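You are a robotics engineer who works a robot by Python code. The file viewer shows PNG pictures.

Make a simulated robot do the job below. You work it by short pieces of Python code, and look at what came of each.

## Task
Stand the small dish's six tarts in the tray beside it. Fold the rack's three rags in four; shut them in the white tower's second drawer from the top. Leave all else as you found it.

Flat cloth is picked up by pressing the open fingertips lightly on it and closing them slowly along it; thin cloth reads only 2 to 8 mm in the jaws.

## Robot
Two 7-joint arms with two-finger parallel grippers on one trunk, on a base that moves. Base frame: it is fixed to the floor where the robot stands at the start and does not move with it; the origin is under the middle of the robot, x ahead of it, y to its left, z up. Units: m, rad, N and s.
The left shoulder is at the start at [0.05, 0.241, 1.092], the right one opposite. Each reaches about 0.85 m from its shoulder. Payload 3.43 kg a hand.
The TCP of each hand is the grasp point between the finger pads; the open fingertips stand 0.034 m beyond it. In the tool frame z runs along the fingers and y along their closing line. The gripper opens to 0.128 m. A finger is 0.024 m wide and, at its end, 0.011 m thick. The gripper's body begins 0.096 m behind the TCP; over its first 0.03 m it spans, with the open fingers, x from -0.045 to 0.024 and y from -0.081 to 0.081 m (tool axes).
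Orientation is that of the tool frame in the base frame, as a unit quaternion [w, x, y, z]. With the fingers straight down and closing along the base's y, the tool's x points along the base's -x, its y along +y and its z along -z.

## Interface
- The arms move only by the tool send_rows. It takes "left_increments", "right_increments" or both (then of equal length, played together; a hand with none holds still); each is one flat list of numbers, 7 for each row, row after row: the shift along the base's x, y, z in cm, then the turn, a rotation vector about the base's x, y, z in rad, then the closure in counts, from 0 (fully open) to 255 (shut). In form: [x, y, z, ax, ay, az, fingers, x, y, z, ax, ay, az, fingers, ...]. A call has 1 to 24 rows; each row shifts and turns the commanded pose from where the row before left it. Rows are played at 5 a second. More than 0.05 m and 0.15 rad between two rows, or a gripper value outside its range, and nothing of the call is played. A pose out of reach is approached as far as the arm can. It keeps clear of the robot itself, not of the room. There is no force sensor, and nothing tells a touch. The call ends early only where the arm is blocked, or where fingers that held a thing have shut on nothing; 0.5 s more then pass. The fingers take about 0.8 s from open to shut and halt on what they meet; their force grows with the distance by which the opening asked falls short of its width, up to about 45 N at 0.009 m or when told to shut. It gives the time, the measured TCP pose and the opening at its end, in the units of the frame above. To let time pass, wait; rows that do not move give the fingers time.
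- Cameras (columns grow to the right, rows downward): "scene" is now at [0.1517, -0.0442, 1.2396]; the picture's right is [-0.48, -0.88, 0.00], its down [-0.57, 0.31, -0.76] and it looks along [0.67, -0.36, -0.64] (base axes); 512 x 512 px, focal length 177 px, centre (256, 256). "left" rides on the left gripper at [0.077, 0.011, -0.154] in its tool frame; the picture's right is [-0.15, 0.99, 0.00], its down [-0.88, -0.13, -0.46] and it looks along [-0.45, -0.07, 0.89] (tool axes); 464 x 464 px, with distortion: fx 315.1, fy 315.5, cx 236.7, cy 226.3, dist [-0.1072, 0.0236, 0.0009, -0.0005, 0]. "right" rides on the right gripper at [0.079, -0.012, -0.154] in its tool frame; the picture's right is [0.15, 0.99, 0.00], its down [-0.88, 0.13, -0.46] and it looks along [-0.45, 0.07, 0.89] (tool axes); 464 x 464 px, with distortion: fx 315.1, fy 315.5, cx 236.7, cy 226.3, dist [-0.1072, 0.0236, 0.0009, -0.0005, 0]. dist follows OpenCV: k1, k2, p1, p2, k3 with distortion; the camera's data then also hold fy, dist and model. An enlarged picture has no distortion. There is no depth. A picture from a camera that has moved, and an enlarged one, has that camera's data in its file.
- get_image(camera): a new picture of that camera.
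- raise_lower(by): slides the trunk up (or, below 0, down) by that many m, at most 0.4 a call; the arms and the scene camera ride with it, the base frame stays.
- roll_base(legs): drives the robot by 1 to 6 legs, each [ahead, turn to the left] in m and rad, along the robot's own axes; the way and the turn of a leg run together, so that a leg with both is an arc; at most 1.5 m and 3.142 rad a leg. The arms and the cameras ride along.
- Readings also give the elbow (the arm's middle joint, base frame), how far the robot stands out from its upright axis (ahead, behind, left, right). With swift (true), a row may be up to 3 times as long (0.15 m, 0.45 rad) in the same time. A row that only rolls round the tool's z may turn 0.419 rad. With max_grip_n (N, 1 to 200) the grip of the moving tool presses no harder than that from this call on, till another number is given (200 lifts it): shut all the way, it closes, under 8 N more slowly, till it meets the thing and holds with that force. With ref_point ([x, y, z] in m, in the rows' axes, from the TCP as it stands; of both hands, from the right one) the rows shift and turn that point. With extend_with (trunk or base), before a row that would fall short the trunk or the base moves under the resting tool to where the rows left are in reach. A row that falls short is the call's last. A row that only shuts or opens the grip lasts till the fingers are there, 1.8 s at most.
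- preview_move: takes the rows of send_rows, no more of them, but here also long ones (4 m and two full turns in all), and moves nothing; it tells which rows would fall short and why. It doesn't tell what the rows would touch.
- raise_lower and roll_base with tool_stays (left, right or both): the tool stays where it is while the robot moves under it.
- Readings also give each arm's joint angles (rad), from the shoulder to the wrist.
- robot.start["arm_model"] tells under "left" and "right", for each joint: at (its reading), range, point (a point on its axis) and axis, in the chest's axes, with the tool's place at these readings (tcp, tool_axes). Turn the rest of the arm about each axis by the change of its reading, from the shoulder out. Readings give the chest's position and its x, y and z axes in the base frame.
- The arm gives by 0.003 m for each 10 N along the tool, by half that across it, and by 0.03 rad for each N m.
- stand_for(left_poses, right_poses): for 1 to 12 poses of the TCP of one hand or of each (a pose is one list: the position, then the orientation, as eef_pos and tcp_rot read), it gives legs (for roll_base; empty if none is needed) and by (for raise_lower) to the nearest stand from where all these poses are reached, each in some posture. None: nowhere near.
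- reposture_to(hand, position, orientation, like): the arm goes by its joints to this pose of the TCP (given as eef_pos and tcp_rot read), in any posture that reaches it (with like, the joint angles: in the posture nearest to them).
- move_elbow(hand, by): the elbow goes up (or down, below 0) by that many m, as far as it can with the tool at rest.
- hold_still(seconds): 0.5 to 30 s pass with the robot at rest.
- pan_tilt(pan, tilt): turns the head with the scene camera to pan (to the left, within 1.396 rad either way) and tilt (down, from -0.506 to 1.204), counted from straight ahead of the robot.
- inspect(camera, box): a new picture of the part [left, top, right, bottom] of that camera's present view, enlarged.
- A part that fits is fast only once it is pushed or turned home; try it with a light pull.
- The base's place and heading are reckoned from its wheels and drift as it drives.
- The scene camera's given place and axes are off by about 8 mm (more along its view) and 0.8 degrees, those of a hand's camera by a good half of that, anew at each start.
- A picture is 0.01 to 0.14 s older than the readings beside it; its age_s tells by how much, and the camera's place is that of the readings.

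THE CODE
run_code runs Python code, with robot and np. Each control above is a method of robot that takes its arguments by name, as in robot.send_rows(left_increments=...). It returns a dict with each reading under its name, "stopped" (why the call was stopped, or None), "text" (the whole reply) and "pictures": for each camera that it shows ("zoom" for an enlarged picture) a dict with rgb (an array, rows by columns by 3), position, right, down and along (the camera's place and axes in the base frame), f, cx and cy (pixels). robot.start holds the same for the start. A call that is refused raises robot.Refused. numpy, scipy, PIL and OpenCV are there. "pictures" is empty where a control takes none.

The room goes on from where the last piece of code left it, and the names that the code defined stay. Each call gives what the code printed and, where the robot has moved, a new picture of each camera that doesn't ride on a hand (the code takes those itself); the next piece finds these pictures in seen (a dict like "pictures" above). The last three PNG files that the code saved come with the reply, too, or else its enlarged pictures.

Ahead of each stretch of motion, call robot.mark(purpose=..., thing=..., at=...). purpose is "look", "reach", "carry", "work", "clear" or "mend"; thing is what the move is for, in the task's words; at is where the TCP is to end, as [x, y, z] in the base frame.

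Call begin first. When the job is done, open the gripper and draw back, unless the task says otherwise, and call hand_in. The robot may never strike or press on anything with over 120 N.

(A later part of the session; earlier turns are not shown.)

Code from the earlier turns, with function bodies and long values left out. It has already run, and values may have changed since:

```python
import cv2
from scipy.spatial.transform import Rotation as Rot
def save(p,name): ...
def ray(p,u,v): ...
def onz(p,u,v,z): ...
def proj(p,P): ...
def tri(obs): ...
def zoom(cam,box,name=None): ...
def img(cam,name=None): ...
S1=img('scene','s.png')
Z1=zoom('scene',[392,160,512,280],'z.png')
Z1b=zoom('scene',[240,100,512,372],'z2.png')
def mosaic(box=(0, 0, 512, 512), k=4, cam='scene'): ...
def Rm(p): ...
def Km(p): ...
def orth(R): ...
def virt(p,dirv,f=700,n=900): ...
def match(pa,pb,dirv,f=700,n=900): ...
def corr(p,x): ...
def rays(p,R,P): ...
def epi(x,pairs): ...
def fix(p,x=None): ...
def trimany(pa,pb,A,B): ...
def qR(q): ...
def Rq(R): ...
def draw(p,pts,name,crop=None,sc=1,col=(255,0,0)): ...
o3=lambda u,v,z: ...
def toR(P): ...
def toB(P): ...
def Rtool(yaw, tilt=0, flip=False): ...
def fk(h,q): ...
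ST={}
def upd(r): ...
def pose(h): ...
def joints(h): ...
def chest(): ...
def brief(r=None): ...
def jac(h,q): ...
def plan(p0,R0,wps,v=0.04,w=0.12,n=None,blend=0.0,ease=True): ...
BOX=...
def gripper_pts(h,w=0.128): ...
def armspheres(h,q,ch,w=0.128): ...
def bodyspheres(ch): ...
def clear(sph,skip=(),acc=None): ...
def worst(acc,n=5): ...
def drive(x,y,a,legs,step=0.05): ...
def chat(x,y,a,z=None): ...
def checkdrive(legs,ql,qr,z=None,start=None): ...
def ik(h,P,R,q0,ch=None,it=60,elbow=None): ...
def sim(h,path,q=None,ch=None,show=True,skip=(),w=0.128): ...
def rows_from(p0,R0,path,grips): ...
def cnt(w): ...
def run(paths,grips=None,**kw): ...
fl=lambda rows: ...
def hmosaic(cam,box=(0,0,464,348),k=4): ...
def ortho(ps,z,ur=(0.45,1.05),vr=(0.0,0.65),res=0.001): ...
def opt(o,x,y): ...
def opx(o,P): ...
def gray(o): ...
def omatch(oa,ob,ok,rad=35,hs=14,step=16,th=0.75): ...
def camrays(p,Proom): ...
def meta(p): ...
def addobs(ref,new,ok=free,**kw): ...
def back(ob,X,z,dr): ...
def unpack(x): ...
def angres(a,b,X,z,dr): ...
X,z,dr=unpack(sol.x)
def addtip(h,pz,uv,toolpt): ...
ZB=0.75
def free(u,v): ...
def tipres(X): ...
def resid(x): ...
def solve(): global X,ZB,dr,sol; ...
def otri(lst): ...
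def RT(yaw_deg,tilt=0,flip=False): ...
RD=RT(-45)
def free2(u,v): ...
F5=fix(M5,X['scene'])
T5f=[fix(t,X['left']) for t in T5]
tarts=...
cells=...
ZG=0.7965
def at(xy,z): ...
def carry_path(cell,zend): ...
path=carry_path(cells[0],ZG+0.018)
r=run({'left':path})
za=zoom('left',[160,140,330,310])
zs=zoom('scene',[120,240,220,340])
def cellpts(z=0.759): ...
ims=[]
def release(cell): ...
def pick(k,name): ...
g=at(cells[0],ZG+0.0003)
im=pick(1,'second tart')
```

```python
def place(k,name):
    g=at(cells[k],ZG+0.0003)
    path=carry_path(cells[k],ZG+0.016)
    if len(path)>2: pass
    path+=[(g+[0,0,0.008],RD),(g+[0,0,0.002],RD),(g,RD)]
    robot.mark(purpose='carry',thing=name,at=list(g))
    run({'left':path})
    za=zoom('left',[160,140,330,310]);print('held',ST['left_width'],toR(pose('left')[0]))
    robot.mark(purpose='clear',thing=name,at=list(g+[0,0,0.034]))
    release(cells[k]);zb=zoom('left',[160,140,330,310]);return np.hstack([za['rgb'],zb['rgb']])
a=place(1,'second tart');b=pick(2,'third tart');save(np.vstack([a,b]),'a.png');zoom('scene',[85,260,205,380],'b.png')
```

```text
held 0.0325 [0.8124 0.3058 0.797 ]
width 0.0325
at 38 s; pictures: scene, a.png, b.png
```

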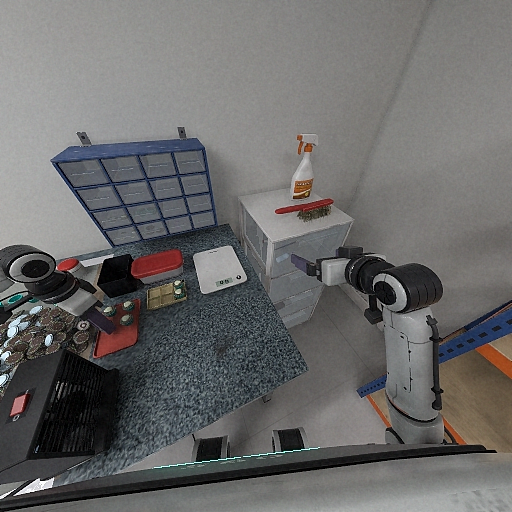

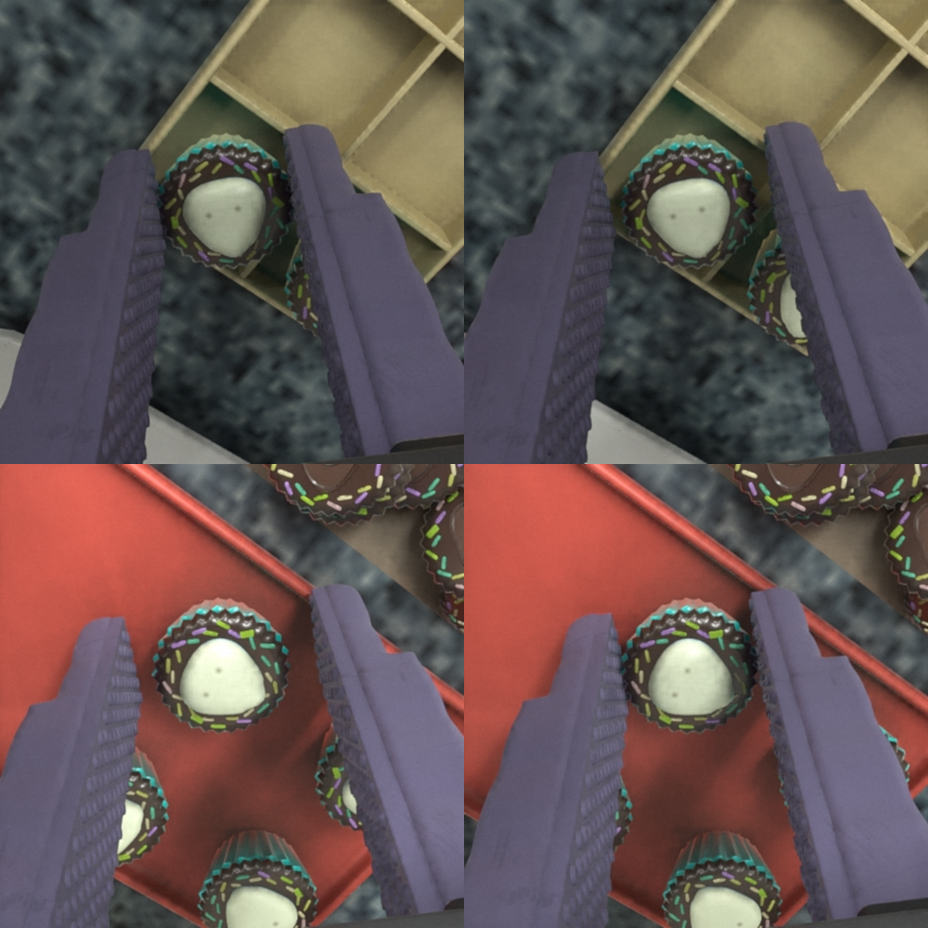

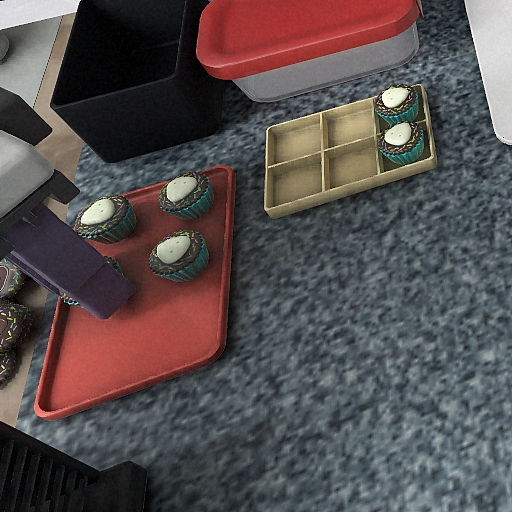

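```python
a=place(2,'third tart');b=pick(3,'fourth tart')
assert 0.030<ST['left_width']<0.035
c=place(3,'fourth tart')
save(np.vstack([a,b,c]),'a.png');zoom('scene',[85,260,205,380],'b.png')
print(toR(onz(F5,438,200+222,ZB)),toR(onz(F5,545,200+195,ZB)))
save(np.hstack([ortho(F5,0.82,(0.82,1.0),(0.39,0.59),0.0004)['rgb'],ortho(T5f,0.82,(0.82,1.0),(0.39,0.59),0.0004)['rgb']]),'c.png')
```

```text
held 0.0321 [0.8521 0.3465 0.7971]
width 0.0343
held 0.0316 [0.8119 0.3467 0.7971]
[0.9046 0.5312 0.7474] [0.9004 0.4481 0.7474]
at 49 s; pictures: scene, a.png, b.png, c.png
```

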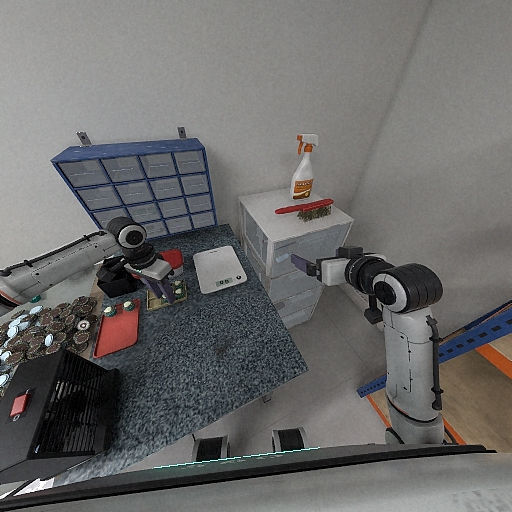

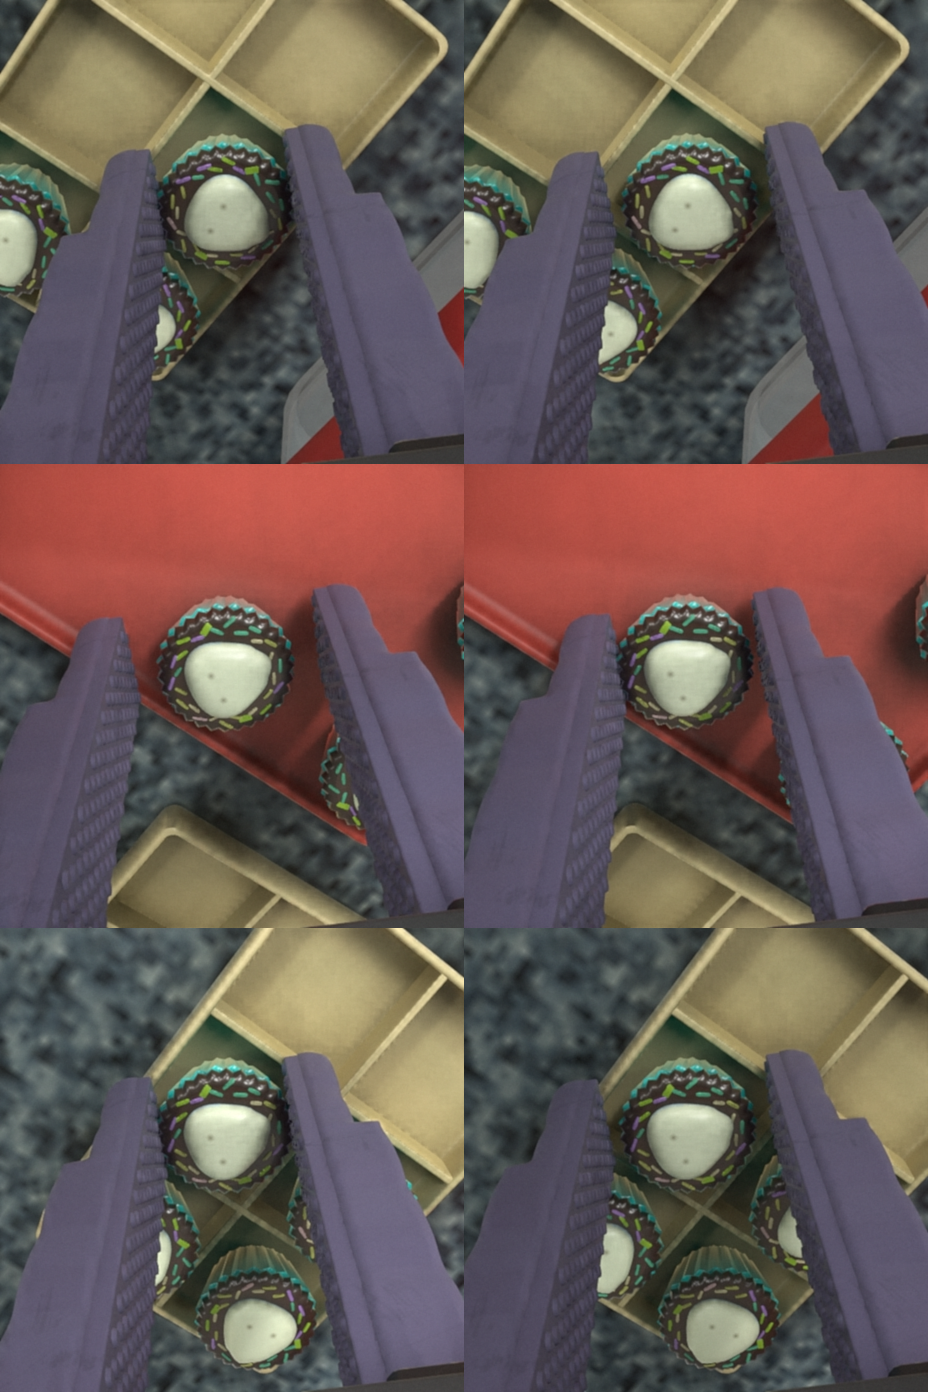

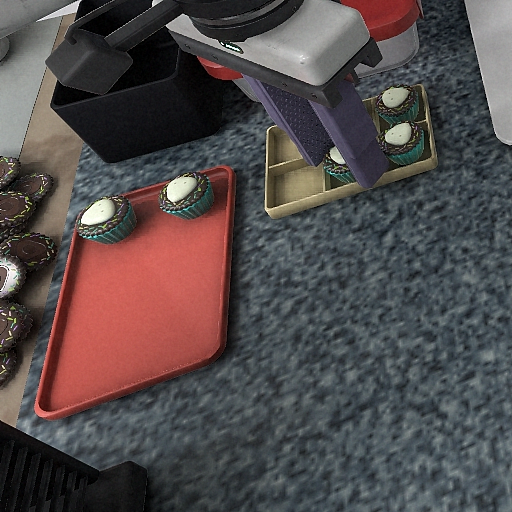

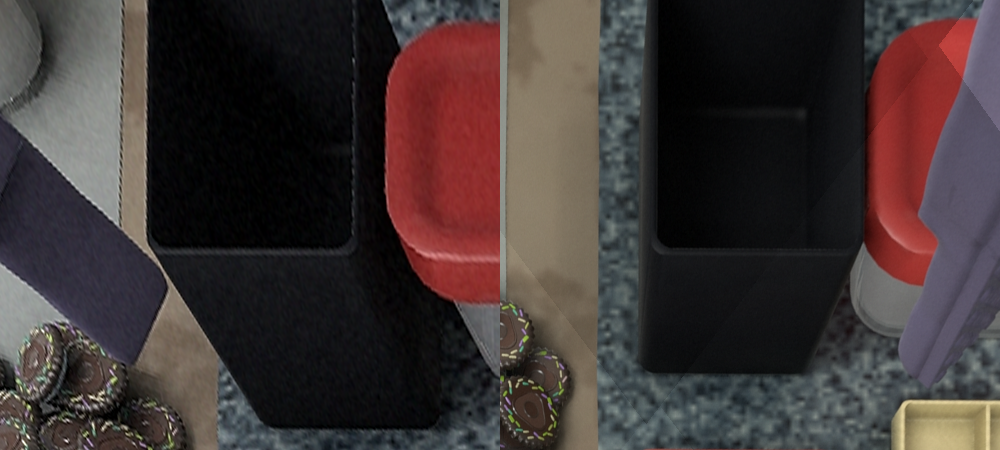

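```python
a=pick(4,'fifth tart');assert 0.030<ST['left_width']<0.0355
b=place(4,'fifth tart');c=pick(5,'sixth tart');assert 0.030<ST['left_width']<0.0355
d=place(5,'sixth tart')
save(np.vstack([np.hstack([a,b]),np.hstack([c,d])]),'a.png');brief()
```

```text
width 0.0332
held 0.0325 [0.8527 0.3867 0.7971]
width 0.0325
held 0.0325 [0.8127 0.3874 0.7971]
left uvz [0.8122 0.3865 0.7971] z-axis [-0.002  0.    -1.   ] y-axis [ 0.708  0.706 -0.001] w 0.0405 elbow [0.629 0.624 1.044] q [ 1.129  0.855 -1.243  1.555  1.286 -1.555  0.188]
right uvz [ 0.6409 -0.0998  0.9397] z-axis [ 0.821 -0.183 -0.54 ] y-axis [0.219 0.976 0.002] w 0.128 elbow [ 0.262 -0.046  0.831] q [ 0.143  0.157 -0.073  2.428  0.131 -1.55   0.112]
base uv [0.2464 0.2666] head -18.4 chest z 1.1312 out [0.55, 0.28, 0.53, 0.34]
at 61 s; pictures: scene, a.png
```

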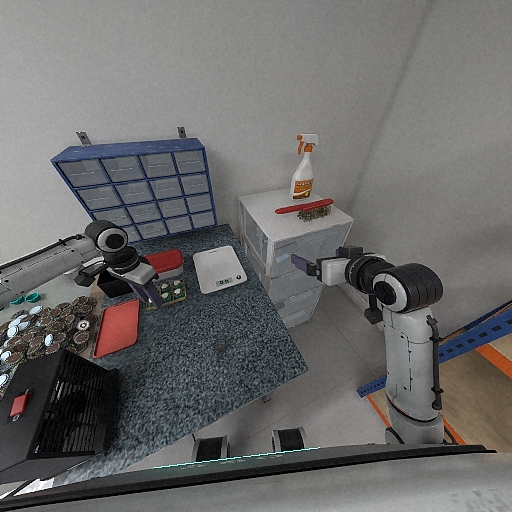

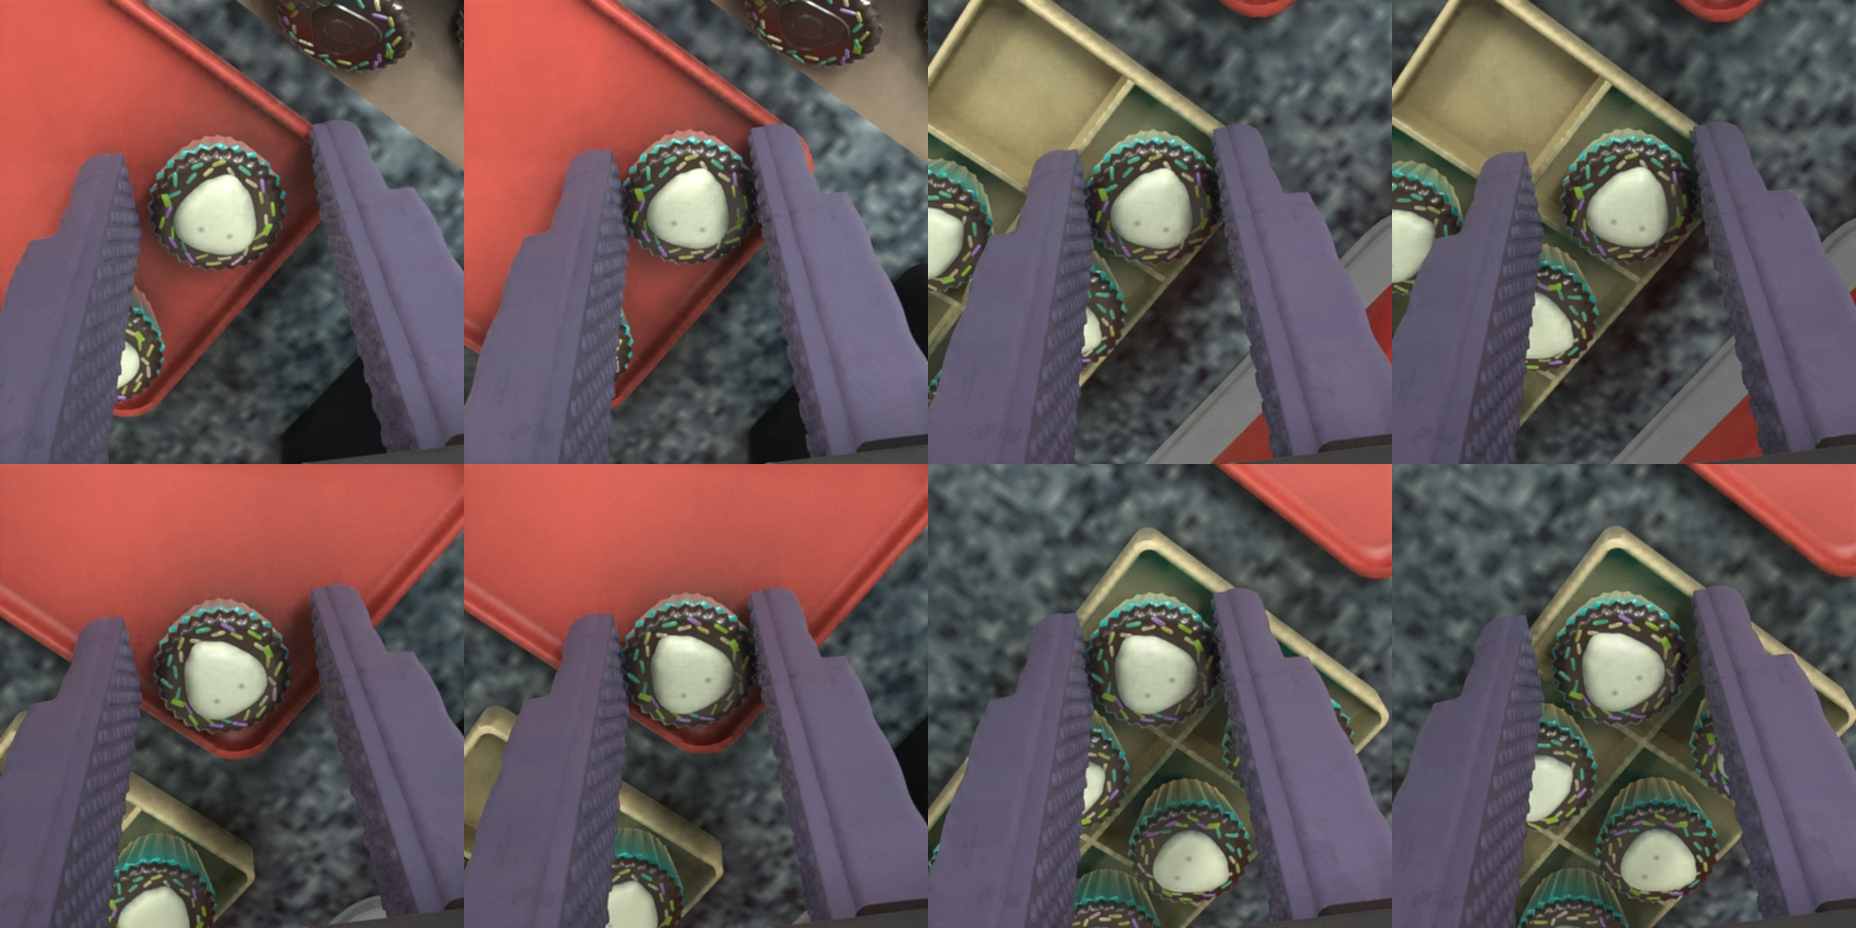

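```python
p,R=pose('left')
end=toB([0.70,0.27,0.99]);Re=RT(-28,0.65)
path=plan(p,R,[(p+[0,0,0.06],RD),(end,Re)],v=0.04,blend=0.02)
ql=sim('left',path,w=0.05,show=False)
robot.mark(purpose='clear',thing='the tarts in the tray',at=list(end))
r=run({'left':path},{'left':[cnt(0.0405)]*3+[cnt(0.07)]});brief(r)
zoom('scene',[130,265,200,335],'a.png')
robot.mark(purpose='look',thing="the rack's three rags",at=ST['right_eef_pos'])
r=upd(robot.pan_tilt(pan=-1.39,tilt=0.35))
M7=mosaic((128,0,512,384),4);save(M7,'b.png')
```

```text
left err 0.0 q [ 1.31  0.83 -1.09  2.42  1.02 -1.72  1.24] elb [0.644 0.614 1.083] [('blackbox', 'l.finger', 0.034), ('bench', 'l.finger', 0.035), ('lidbox', 'l.finger', 0.046), ('heater', 'l.fore', 0.084), ('blackbox', 'l.body', 0.087)]
stopped: None  t 63.7
left uvz [0.7002 0.2706 0.9902] z-axis [ 0.536 -0.282 -0.795] y-axis [0.467 0.884 0.001] w 0.0704 elbow [0.643 0.613 1.081] q [ 1.299  0.829 -1.086  2.424  1.014 -1.728  1.241]
right uvz [ 0.641  -0.0997  0.9397] z-axis [ 0.821 -0.183 -0.54 ] y-axis [0.219 0.976 0.002] w 0.128 elbow [ 0.261 -0.045  0.831] q [ 0.141  0.157 -0.073  2.428  0.131 -1.548  0.112]
base uv [0.2464 0.2666] head -18.4 chest z 1.1319 out [0.53, 0.28, 0.53, 0.34]
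at 66 s; pictures: scene, a.png, b.png
```

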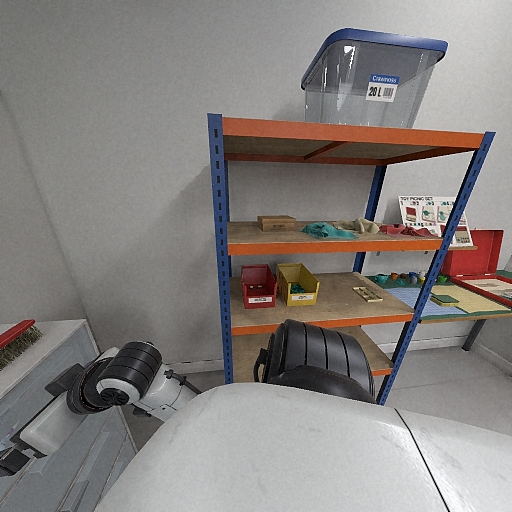

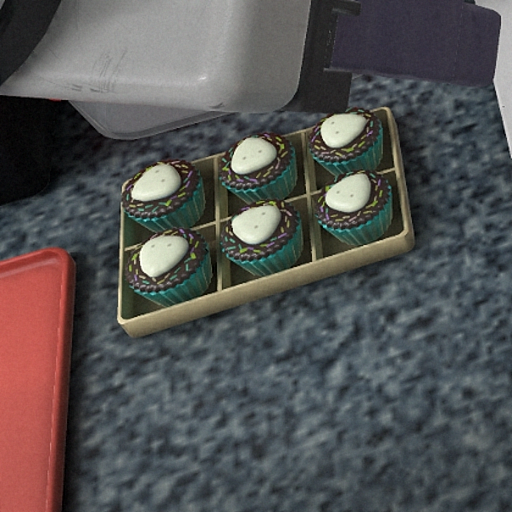

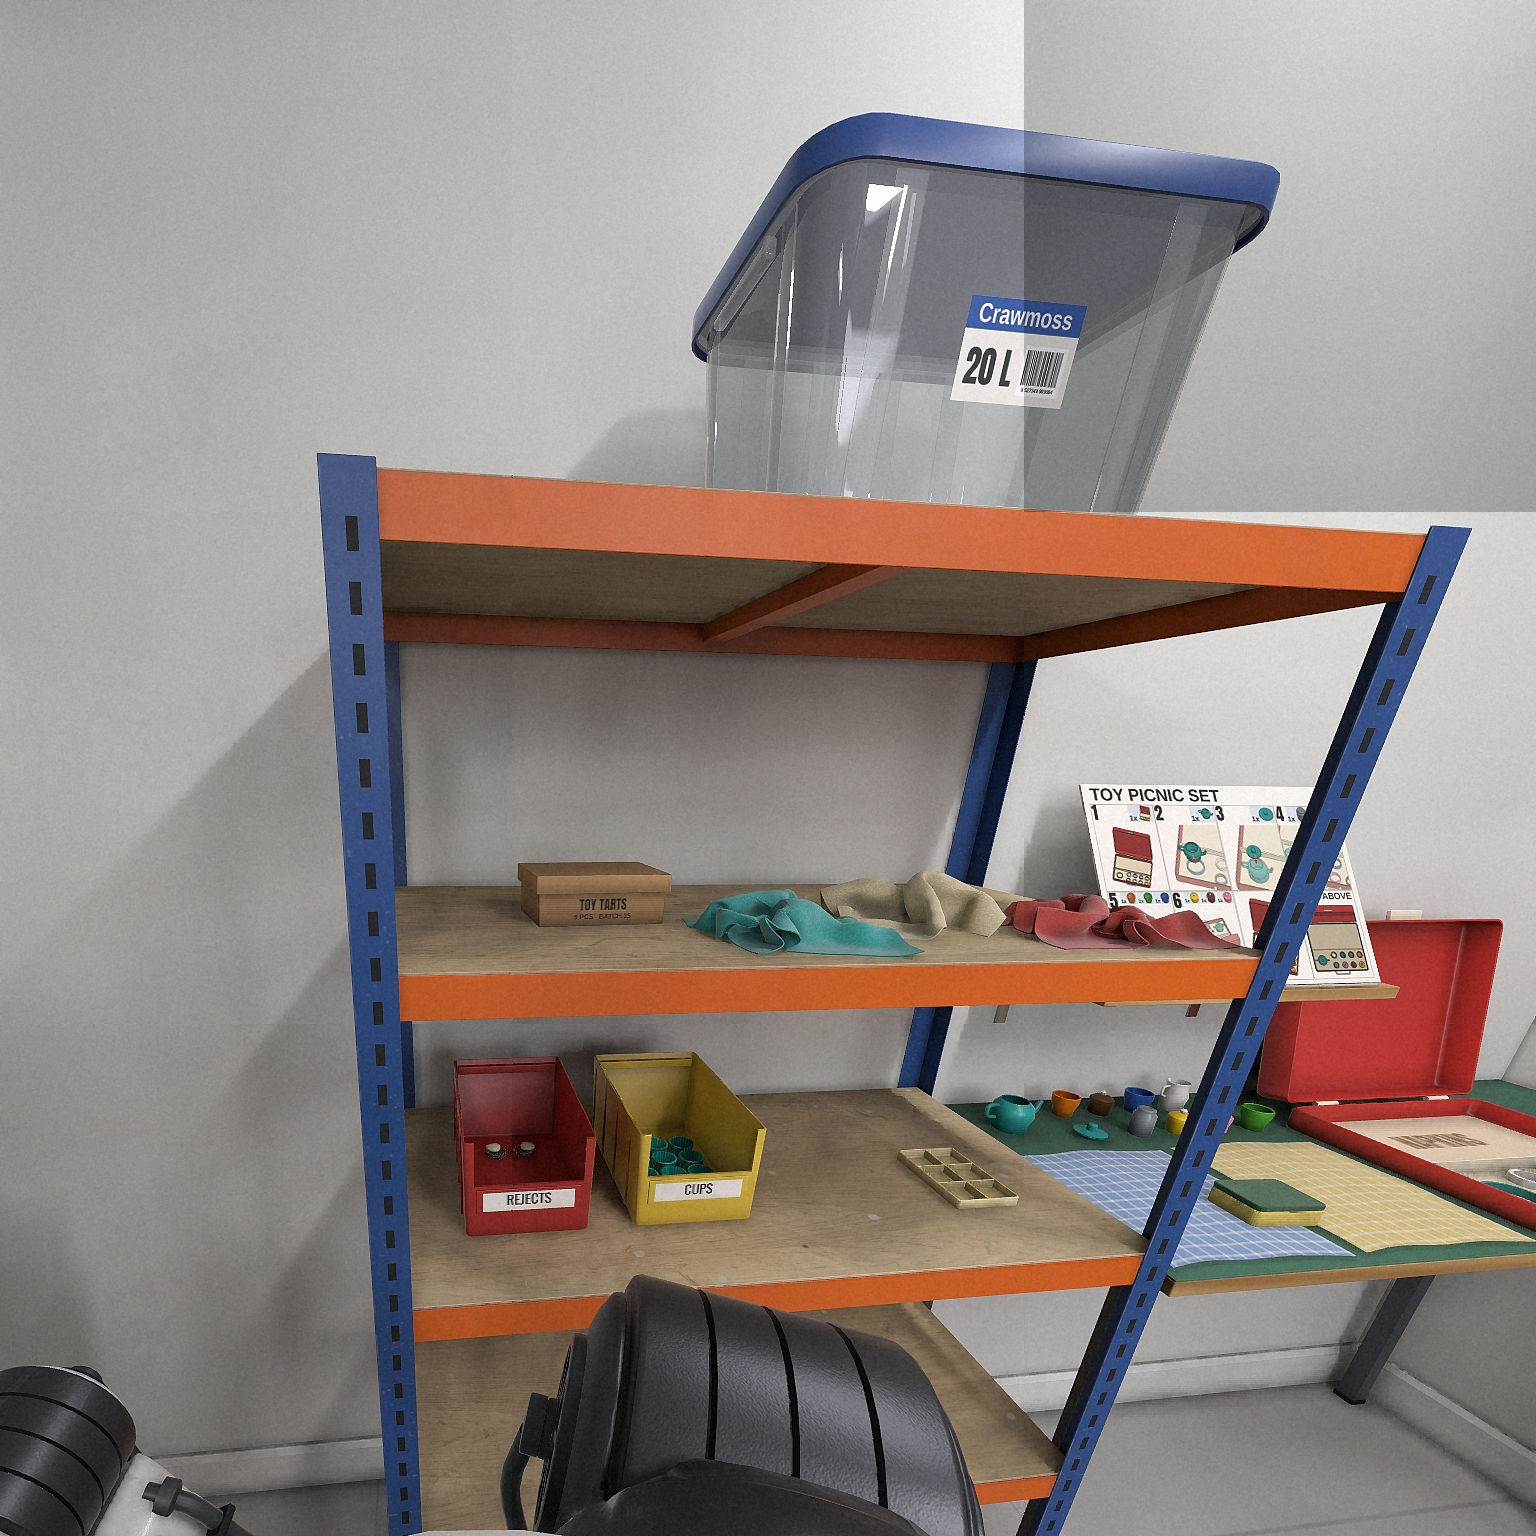

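```python
def fix0(p,k='scene'):
    q=fix(p,X[k]);a=dr[0];Rz=Rot.from_euler('z',a[2]).as_matrix()
    q['position']=Rz@q['position']+[a[0],a[1],0]
    for n_ in('right','down','along'):q[n_]=Rz@q[n_]
    return q
F7=fix(M7,X['scene']);FZ1b=fix0(Z1b);FZ1=fix0(Z1);FS1=fix0(S1)
for nm,a,b in [('shelf front-left',(FZ1b,33,207),(F7,399,975)),('box bl',(FZ1b,176,198),(F7,541,926)),('box br',(FZ1b,289,210),(F7,663,921)),('teal left',(FZ1b,312,215),(F7,684,922)),('beam bottom',(FZ1b,32,242),(F7,401,1021)),('upper beam bottom',(FS1,260,17),(F7,380,538)),('back',(FZ1b,128,168),(F7,407,886))]:
    P,e=tri([a,b]);print(nm,toR(P),np.round(e,4))
Z7=zoom('scene',[290,190,370,270]);Z7b=zoom('scene',[365,190,445,270])
save(np.hstack([Z7['rgb'],Z7b['rgb']]),'a.png')
```

```text
shelf front-left [ 0.3156 -0.4295  1.1485] [0.0025 0.0025]
box bl [ 0.168  -0.5979  1.1482] [0.0001 0.0001]
box br [ 0.0283 -0.6088  1.1487] [0.0008 0.0008]
teal left [ 0.0016 -0.6145  1.1453] [0.0015 0.0015]
beam bottom [ 0.3156 -0.429   1.1049] [0.0004 0.0004]
upper beam bottom [ 0.3161 -0.4292  1.4548] [0.0005 0.0005]
back [ 0.3144 -0.8766  1.1456] [0.0006 0.0006]
at 66 s; pictures: a.png
```

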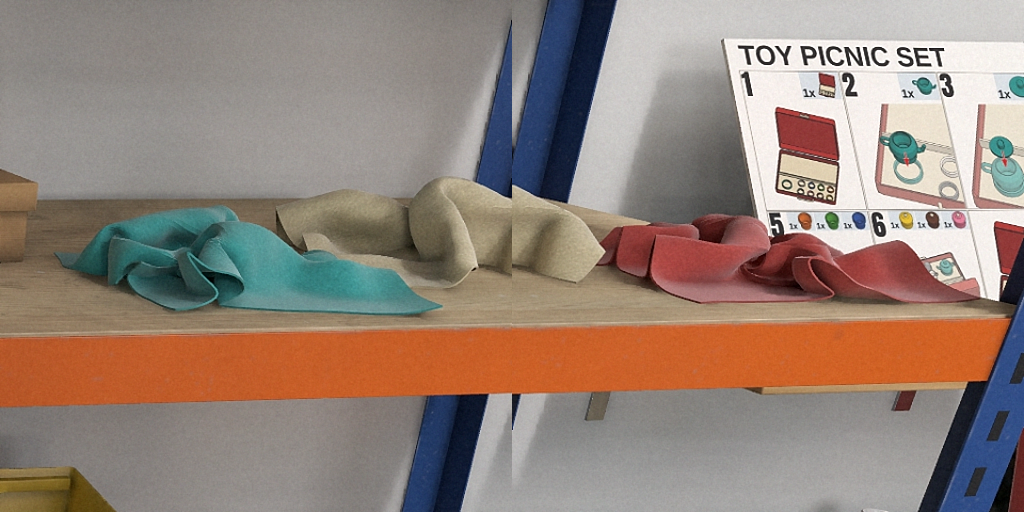

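```python
ZS=1.148
for nm,uv in [('teal left corner',(684,922)),('teal front',(755,953)),('teal front right corner',(924,954)),('teal fr2',(905,957)),('beige left',(821,905)),('beige front',(936,937)),('beige right',(994,935)),('red left',(1003,925)),('red front',(1066,949)),('red right',(1242,947)),('shelf right front',(1260,958)),('shelf right back',(965,886))]:
    print(nm,toR(onz(F7,*uv,ZS+0.001)).round(3))
print('low shelf',[toR(onz(F7,414,1311,z)).round(3) for z in(0.78,0.8)])
print('table2',toR(onz(F7,1170,1290,0.72)))
```

```text
teal left corner [ 0.006 -0.604  1.149]
teal front [-0.013 -0.466  1.149]
teal front right corner [-0.174 -0.451  1.149]
teal fr2 [-0.148 -0.442  1.149]
beige left [-0.207 -0.693  1.149]
beige front [-0.235 -0.516  1.149]
beige right [-0.305 -0.521  1.149]
red left [-0.355 -0.567  1.149]
red front [-0.331 -0.459  1.149]
red right [-0.524 -0.454  1.149]
shelf right front [-0.494 -0.413  1.149]
shelf right back [-0.513 -0.827  1.149]
low shelf [array([ 0.316, -0.446,  0.78 ]), array([ 0.315, -0.424,  0.8  ])]
table2 [-0.5978 -0.4465  0.72  ]
at 66 s; pictures: none, as the robot has not moved
```

```python
BOX.update({'post':([0.314,-0.47,0],[0.357,-0.424,1.52]),'post2':([-0.60,-0.47,0],[-0.53,-0.42,1.52]),'shelf':([-0.58,-0.88,1.104],[0.355,-0.425,1.148]),'shelfup':([-0.58,-0.88,1.455],[0.355,-0.425,1.51]),'shelflow':([-0.58,-0.88,0.0],[0.355,-0.425,0.80]),
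 'tartbox':([0.02,-0.70,1.148],[0.175,-0.595,1.215]),'table2':([-2,-0.9,0],[-0.59,-0.42,0.78]),'wall':([-2,-1.2,0],[2,-0.88,2.5]),'tower':([0.81,-0.445,0],[1.25,-0.05,0.88])})
def RB(yaw_deg,tilt=0,flip=False): return Rtool(ST['robot x, y, heading'][2]+np.radians(yaw_deg),tilt,flip)
def PB(x,y,z):
    bx,by,a=ST['robot x, y, heading'];return np.array([bx+x*np.cos(a)-y*np.sin(a),by+x*np.sin(a)+y*np.cos(a),z])
def inB(P):
    bx,by,a=ST['robot x, y, heading'];return Rot.from_euler('z',-a).apply(np.array(P)-[bx,by,0])
dz=0.095;up=np.array([0,0,dz]);ch=chest();ch2=(ch[0]+up,ch[1])
pl,Rl=pose('left');pr,Rr=pose('right')
pathL=plan(pl+up,Rl,[(PB(0.44,0.19,1.25),RB(-25,0.85))])
pathR=plan(pr+up,Rr,[(PB(0.50,-0.24,1.15),RB(15,0.95)),(PB(0.46,-0.20,1.25),RB(25,0.9))],blend=0.03)
ql=sim('left',pathL,ch=ch2);qr=sim('right',pathR,ch=ch2)
checkdrive([[-0.35,0],[0,-1.25],[0.30,0]],ql,qr,z=1.226)
```

```text
0 tcp [0.703 0.274 1.102] elb [0.64  0.621 1.183] wr [0.575 0.347 1.286] [ 1.32  0.86 -1.05  2.43  1.06 -1.71  1.2 ] 0.0
1 tcp [0.707 0.282 1.134] elb [0.633 0.637 1.197] wr [0.578 0.365 1.313] [ 1.37  0.92 -0.97  2.42  1.15 -1.67  1.11] 0.0
2 tcp [0.712 0.289 1.168] elb [0.625 0.651 1.209] wr [0.582 0.384 1.34 ] [ 1.41  0.97 -0.89  2.4   1.25 -1.64  1.01] 0.0
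3 tcp [0.717 0.297 1.2  ] elb [0.618 0.662 1.218] wr [0.587 0.403 1.367] [ 1.44  1.01 -0.82  2.36  1.34 -1.6   0.9 ] 0.0
4 tcp [0.721 0.304 1.234] elb [0.612 0.671 1.226] wr [0.592 0.421 1.393] [ 1.48  1.04 -0.76  2.31  1.42 -1.58  0.79] 0.0
5 tcp [0.724 0.308 1.25 ] elb [0.609 0.673 1.23 ] wr [0.595 0.43  1.406] [ 1.5   1.05 -0.73  2.28  1.46 -1.57  0.74] 0.0
left err 0.0 q [ 1.5   1.05 -0.73  2.28  1.46 -1.57  0.74] elb [0.609 0.673 1.23 ] [('heater', 'l.fore', 0.217), ('heater', 'l.upper', 0.217), ('cabinet', 'l.finger', 0.235), ('heater', 'l.finger', 0.238), ('heater', 'l.cam', 0.258)]
0 tcp [ 0.642 -0.103  1.054] elb [ 0.281 -0.057  0.933] wr [ 0.448 -0.065  1.183] [ 0.22  0.17 -0.04  2.43  0.2  -1.63  0.1 ] 0.0
1 tcp [ 0.643 -0.109  1.091] elb [ 0.322 -0.079  0.951] wr [ 0.45  -0.081  1.224] [ 0.38  0.19  0.01  2.42  0.32 -1.79  0.07] 0.0
2 tcp [ 0.644 -0.115  1.129] elb [ 0.361 -0.099  0.978] wr [ 0.452 -0.098  1.265] [ 0.54  0.21  0.06  2.38  0.44 -1.94  0.06] 0.0
3 tcp [ 0.641 -0.11   1.166] elb [ 0.369 -0.157  1.021] wr [ 0.45  -0.104  1.305] [ 0.7   0.39 -0.01  2.34  0.68 -1.97  0.24] 0.0
4 tcp [ 0.633 -0.093  1.2  ] elb [ 0.373 -0.196  1.067] wr [ 0.444 -0.099  1.342] [ 0.86  0.53 -0.1   2.32  0.89 -1.98  0.4 ] 0.0
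5 tcp [ 0.624 -0.077  1.233] elb [ 0.382 -0.217  1.111] wr [ 0.439 -0.093  1.378] [ 1.03  0.6  -0.18  2.28  1.07 -1.98  0.5 ] 0.0
6 tcp [ 0.62  -0.068  1.25 ] elb [ 0.386 -0.224  1.132] wr [ 0.436 -0.089  1.397] [ 1.12  0.62 -0.21  2.26  1.14 -1.99  0.54] 0.0
right err 0.0 q [ 1.12  0.62 -0.21  2.26  1.14 -1.99  0.54] elb [ 0.386 -0.224  1.132] [('post', 'r.fore', 0.145), ('post', 'r.upper', 0.145), ('shelf', 'r.fore', 0.146), ('shelf', 'r.upper', 0.146), ('spray', 'r.finger', 0.189)]
end [-0.0858  0.077 ] -89.9973895158301 [('bench', 'hip', 0.056), ('shelf', 'r.finger', 0.071), ('shelf', 'l.finger', 0.071), ('leg', 'knee', 0.104), ('shelfup', 'r.body', 0.117)]
at 66 s; pictures: none, as the robot has not moved
```

```python
robot.mark(purpose='reach',thing="the rack's rags",at=list(toB([-0.086-0.2,0.077-0.46,1.25])))
r=upd(robot.raise_lower(by=0.095))
pl,Rl=pose('left');pr,Rr=pose('right')
pathR=plan(pr,Rr,[(PB(0.50,-0.24,1.15),RB(15,0.95)),(PB(0.46,-0.21,1.25),RB(25,0.9))],blend=0.03)
pathL=plan(pl,Rl,[(PB(0.45,0.21,1.25),RB(-25,0.9))],n=len(pathR))
r=run({'left':pathL,'right':pathR},{'left':cnt(0.06),'right':cnt(0.06)},max_grip_n=200)
r=upd(robot.pan_tilt(pan=0.0,tilt=0.6))
r=upd(robot.roll_base(legs=[[-0.35,0],[0,-1.25],[0.30,0]]));brief(r)
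M8=mosaic((128,128,512,384),4);save(M8,'a.png');L8=img('left');R8=img('right');save(np.hstack([L8['rgb'],R8['rgb']]),'b.png')
```

```text
stopped: None  t 78.3
left uvz [ 0.1276 -0.3822  1.2515] z-axis [-0.34  -0.707 -0.62 ] y-axis [ 0.902 -0.431 -0.003] w 0.0604 elbow [ 0.436 -0.124  1.224] q [ 1.443  1.152 -0.702  2.272  1.463 -1.466  0.66 ]
right uvz [-0.2928 -0.3873  1.2505] z-axis [ 0.324 -0.714 -0.621] y-axis [ 0.91   0.415 -0.003] w 0.0598 elbow [-0.502 -0.21   1.128] q [ 1.098  0.618 -0.168  2.25   1.148 -2.002  0.503]
base uv [-0.0807  0.0713] head -90.9 chest z 1.2261 out [0.51, 0.28, 0.59, 0.49]
at 78 s; pictures: scene, a.png, b.png
```

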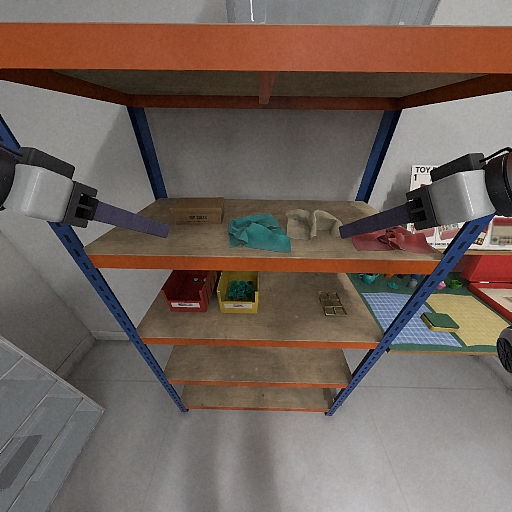

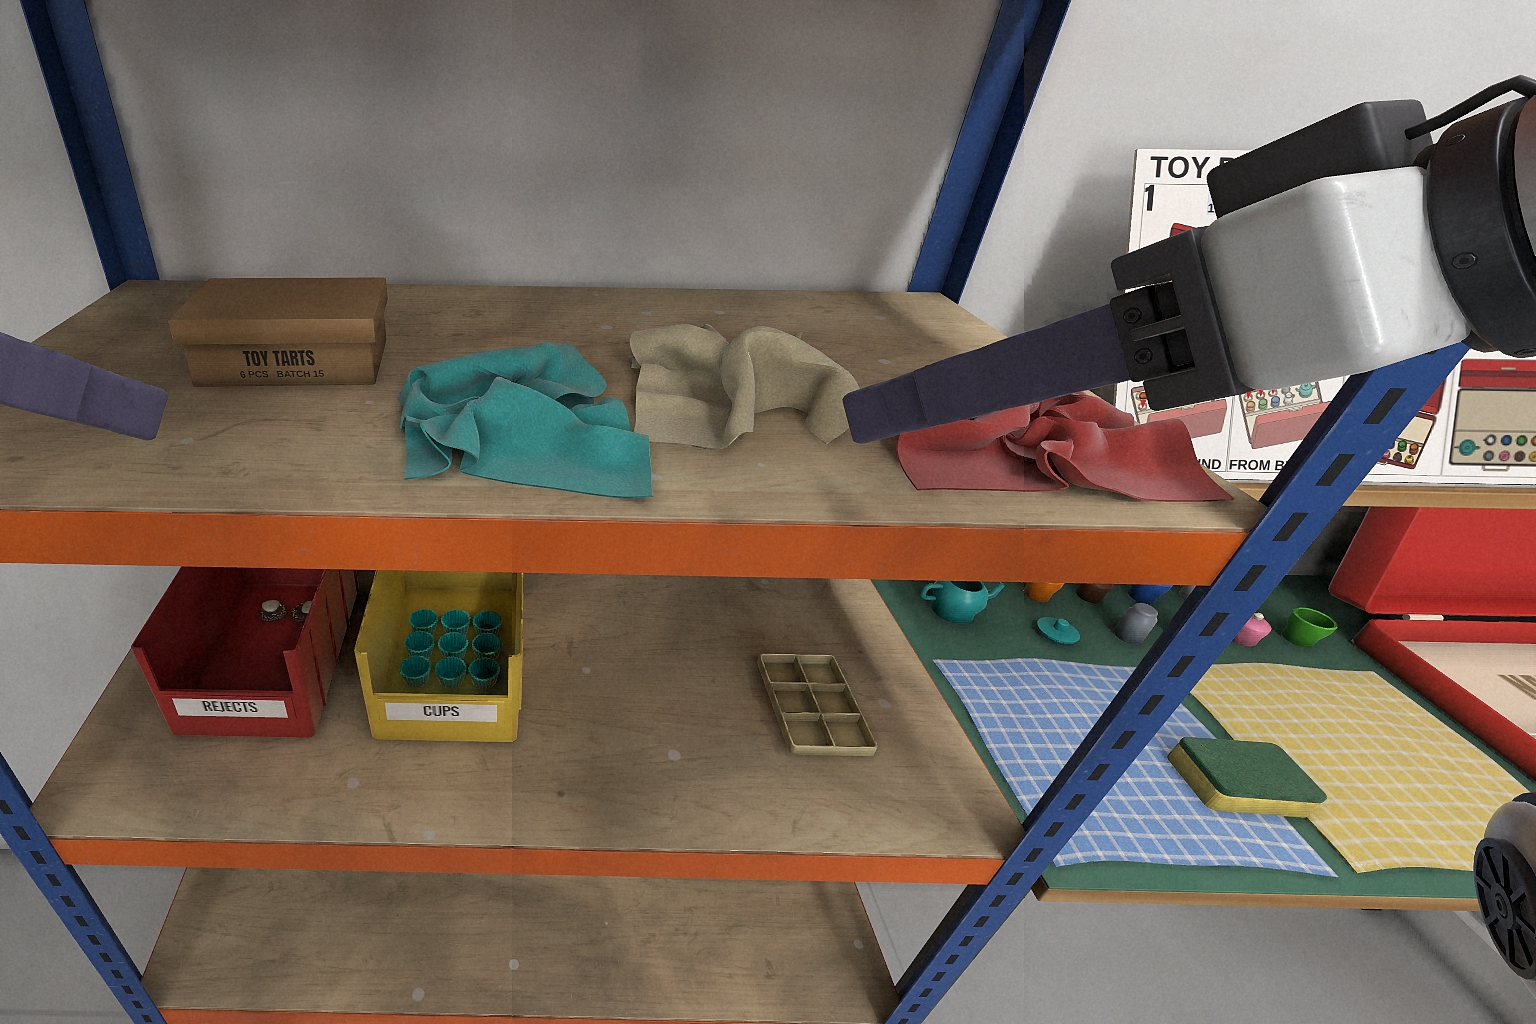

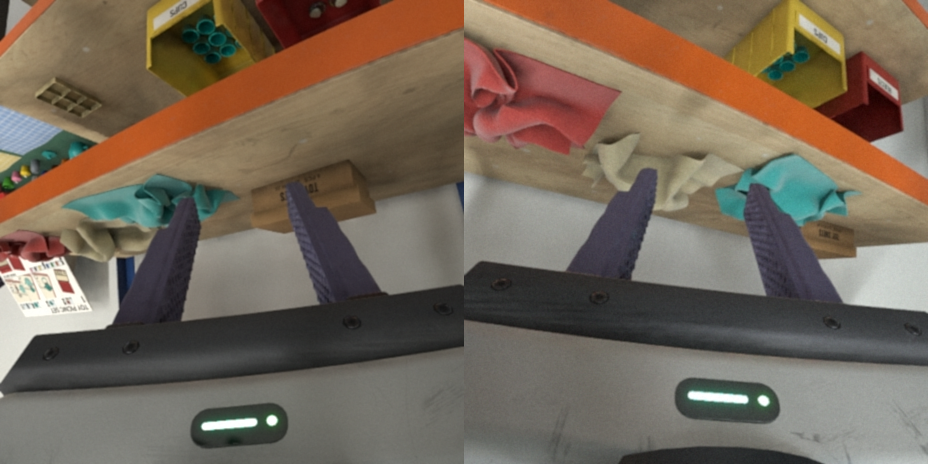

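```python
Zt=zoom('scene',[220,198,300,278]);Zb=zoom('scene',[276,190,356,270]);Zr=zoom('scene',[346,190,442,286])
big=lambda p,k=2:cv2.resize(p['rgb'] if isinstance(p,dict) else p,None,fx=k,fy=k,interpolation=cv2.INTER_CUBIC)
save(big(Zt)[100:800],'a.png')
save(np.hstack([big(Zb)[150:850],big(Zr)[200:900]]),'b.png')
ZtL=zoom('left',[55,120,245,310]);ZtR=zoom('right',[240,110,400,270])
save(np.hstack([big(ZtL)[::-1,::-1],big(ZtR)[::-1,::-1]]),'c.png')
```

```text
at 78 s; pictures: a.png, c.png
```

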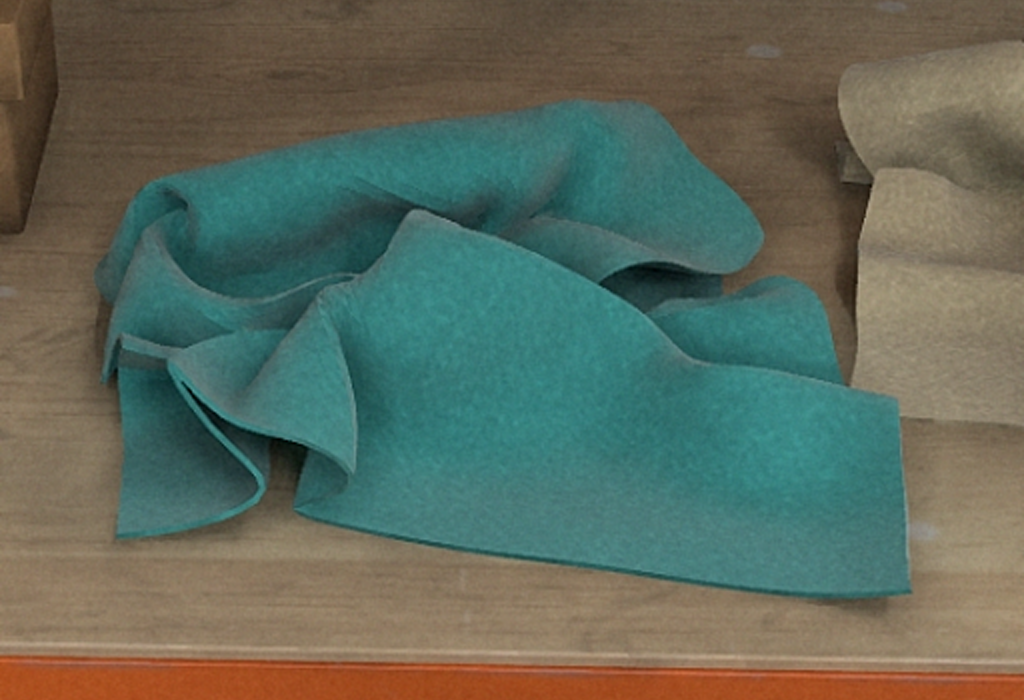

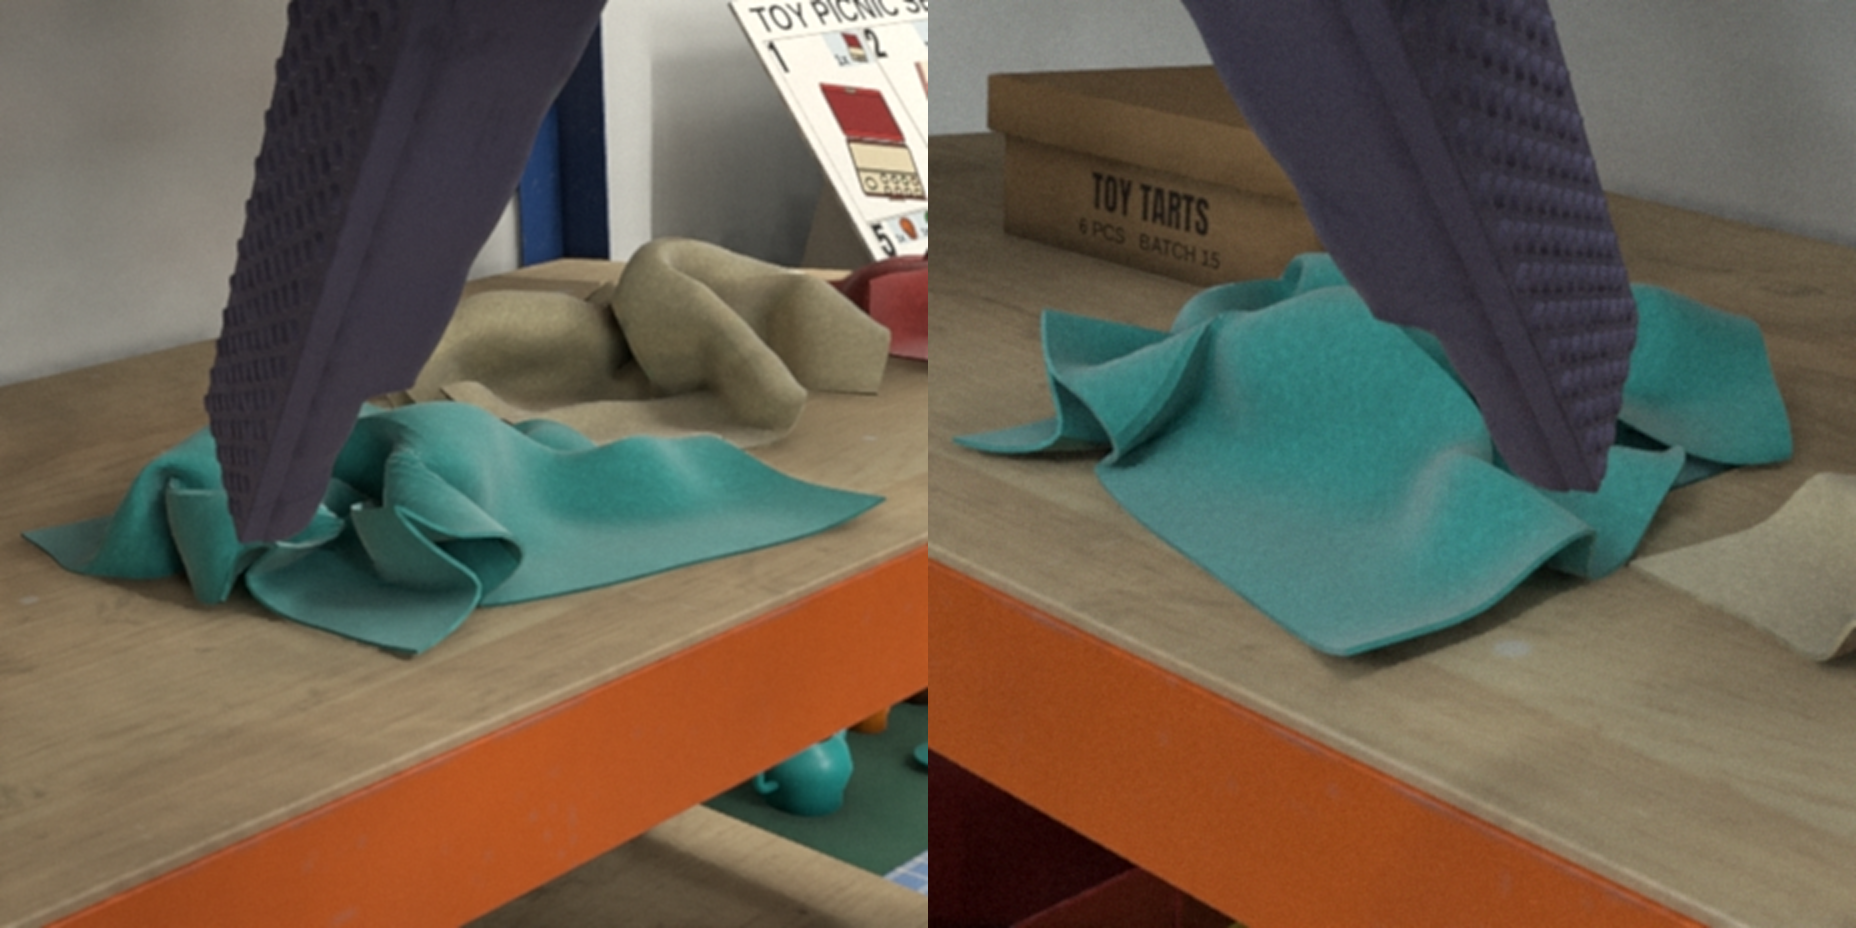

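```python
save(big(Zb)[150:850],'a.png');save(big(Zr)[200:900],'b.png')
ZbR=zoom('right',[100,100,280,280]);ZrR=zoom('right',[0,10,170,180])
save(np.hstack([big(ZrR)[::-1,::-1],big(ZbR)[::-1,::-1]])[:,::1],'c.png')
fS=lambda p:fix(p,X['scene']);fL=lambda p:fix(p,X['left']);fR=lambda p:fix(p,X['right'])
fl2=lambda x,y:((928-x)/2,(928-y)/2)
for nm,s,l,r_ in [('A',(910,592),(884,497),(1345,655)),('B',(118,538),(415,656),(953,441)),('kink',(297,510),(481,605),(1098,468)),('peak',(122,336),(353,505),(1045,310))]:
    s=(fS(Zt),s[0]/2,(s[1]+100)/2);l=(fL(ZtL),*fl2(*l));r_=(fR(ZtR),*fl2(r_[0]-928,r_[1]))
    P,e=tri([s,l]);P2,e2=tri([s,r_]);print(nm,toR(P),np.round(e,4),toR(P2),np.round(e2,4))
F8=fS(M8)
print('front edge',toR(onz(F8,0,508,ZS)),toR(onz(F8,1255,530,ZS)),'box',toR(onz(F8,193,385,ZS)),toR(onz(F8,375,383,ZS)))
```

```text
A [-0.1688 -0.4428  1.1543] [0.0001 0.0001] [-0.1698 -0.445   1.1492] [0.0029 0.0029]
B [-0.0184 -0.4685  1.1475] [0.0003 0.0003] [-0.0173 -0.4734  1.1414] [0.0028 0.0028]
kink [-0.0528 -0.4796  1.1477] [0.0002 0.0002] [-0.0522 -0.4848  1.1416] [0.0027 0.0027]
peak [-0.0194 -0.4874  1.1816] [0.0005 0.0005] [-0.0171 -0.4972  1.1711] [0.0054 0.0054]
front edge [ 0.213  -0.4316  1.148 ] [-0.5141 -0.4239  1.148 ] box [ 0.1649 -0.6035  1.148 ] [ 0.0237 -0.6112  1.148 ]
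at 78 s; pictures: a.png, b.png, c.png
```

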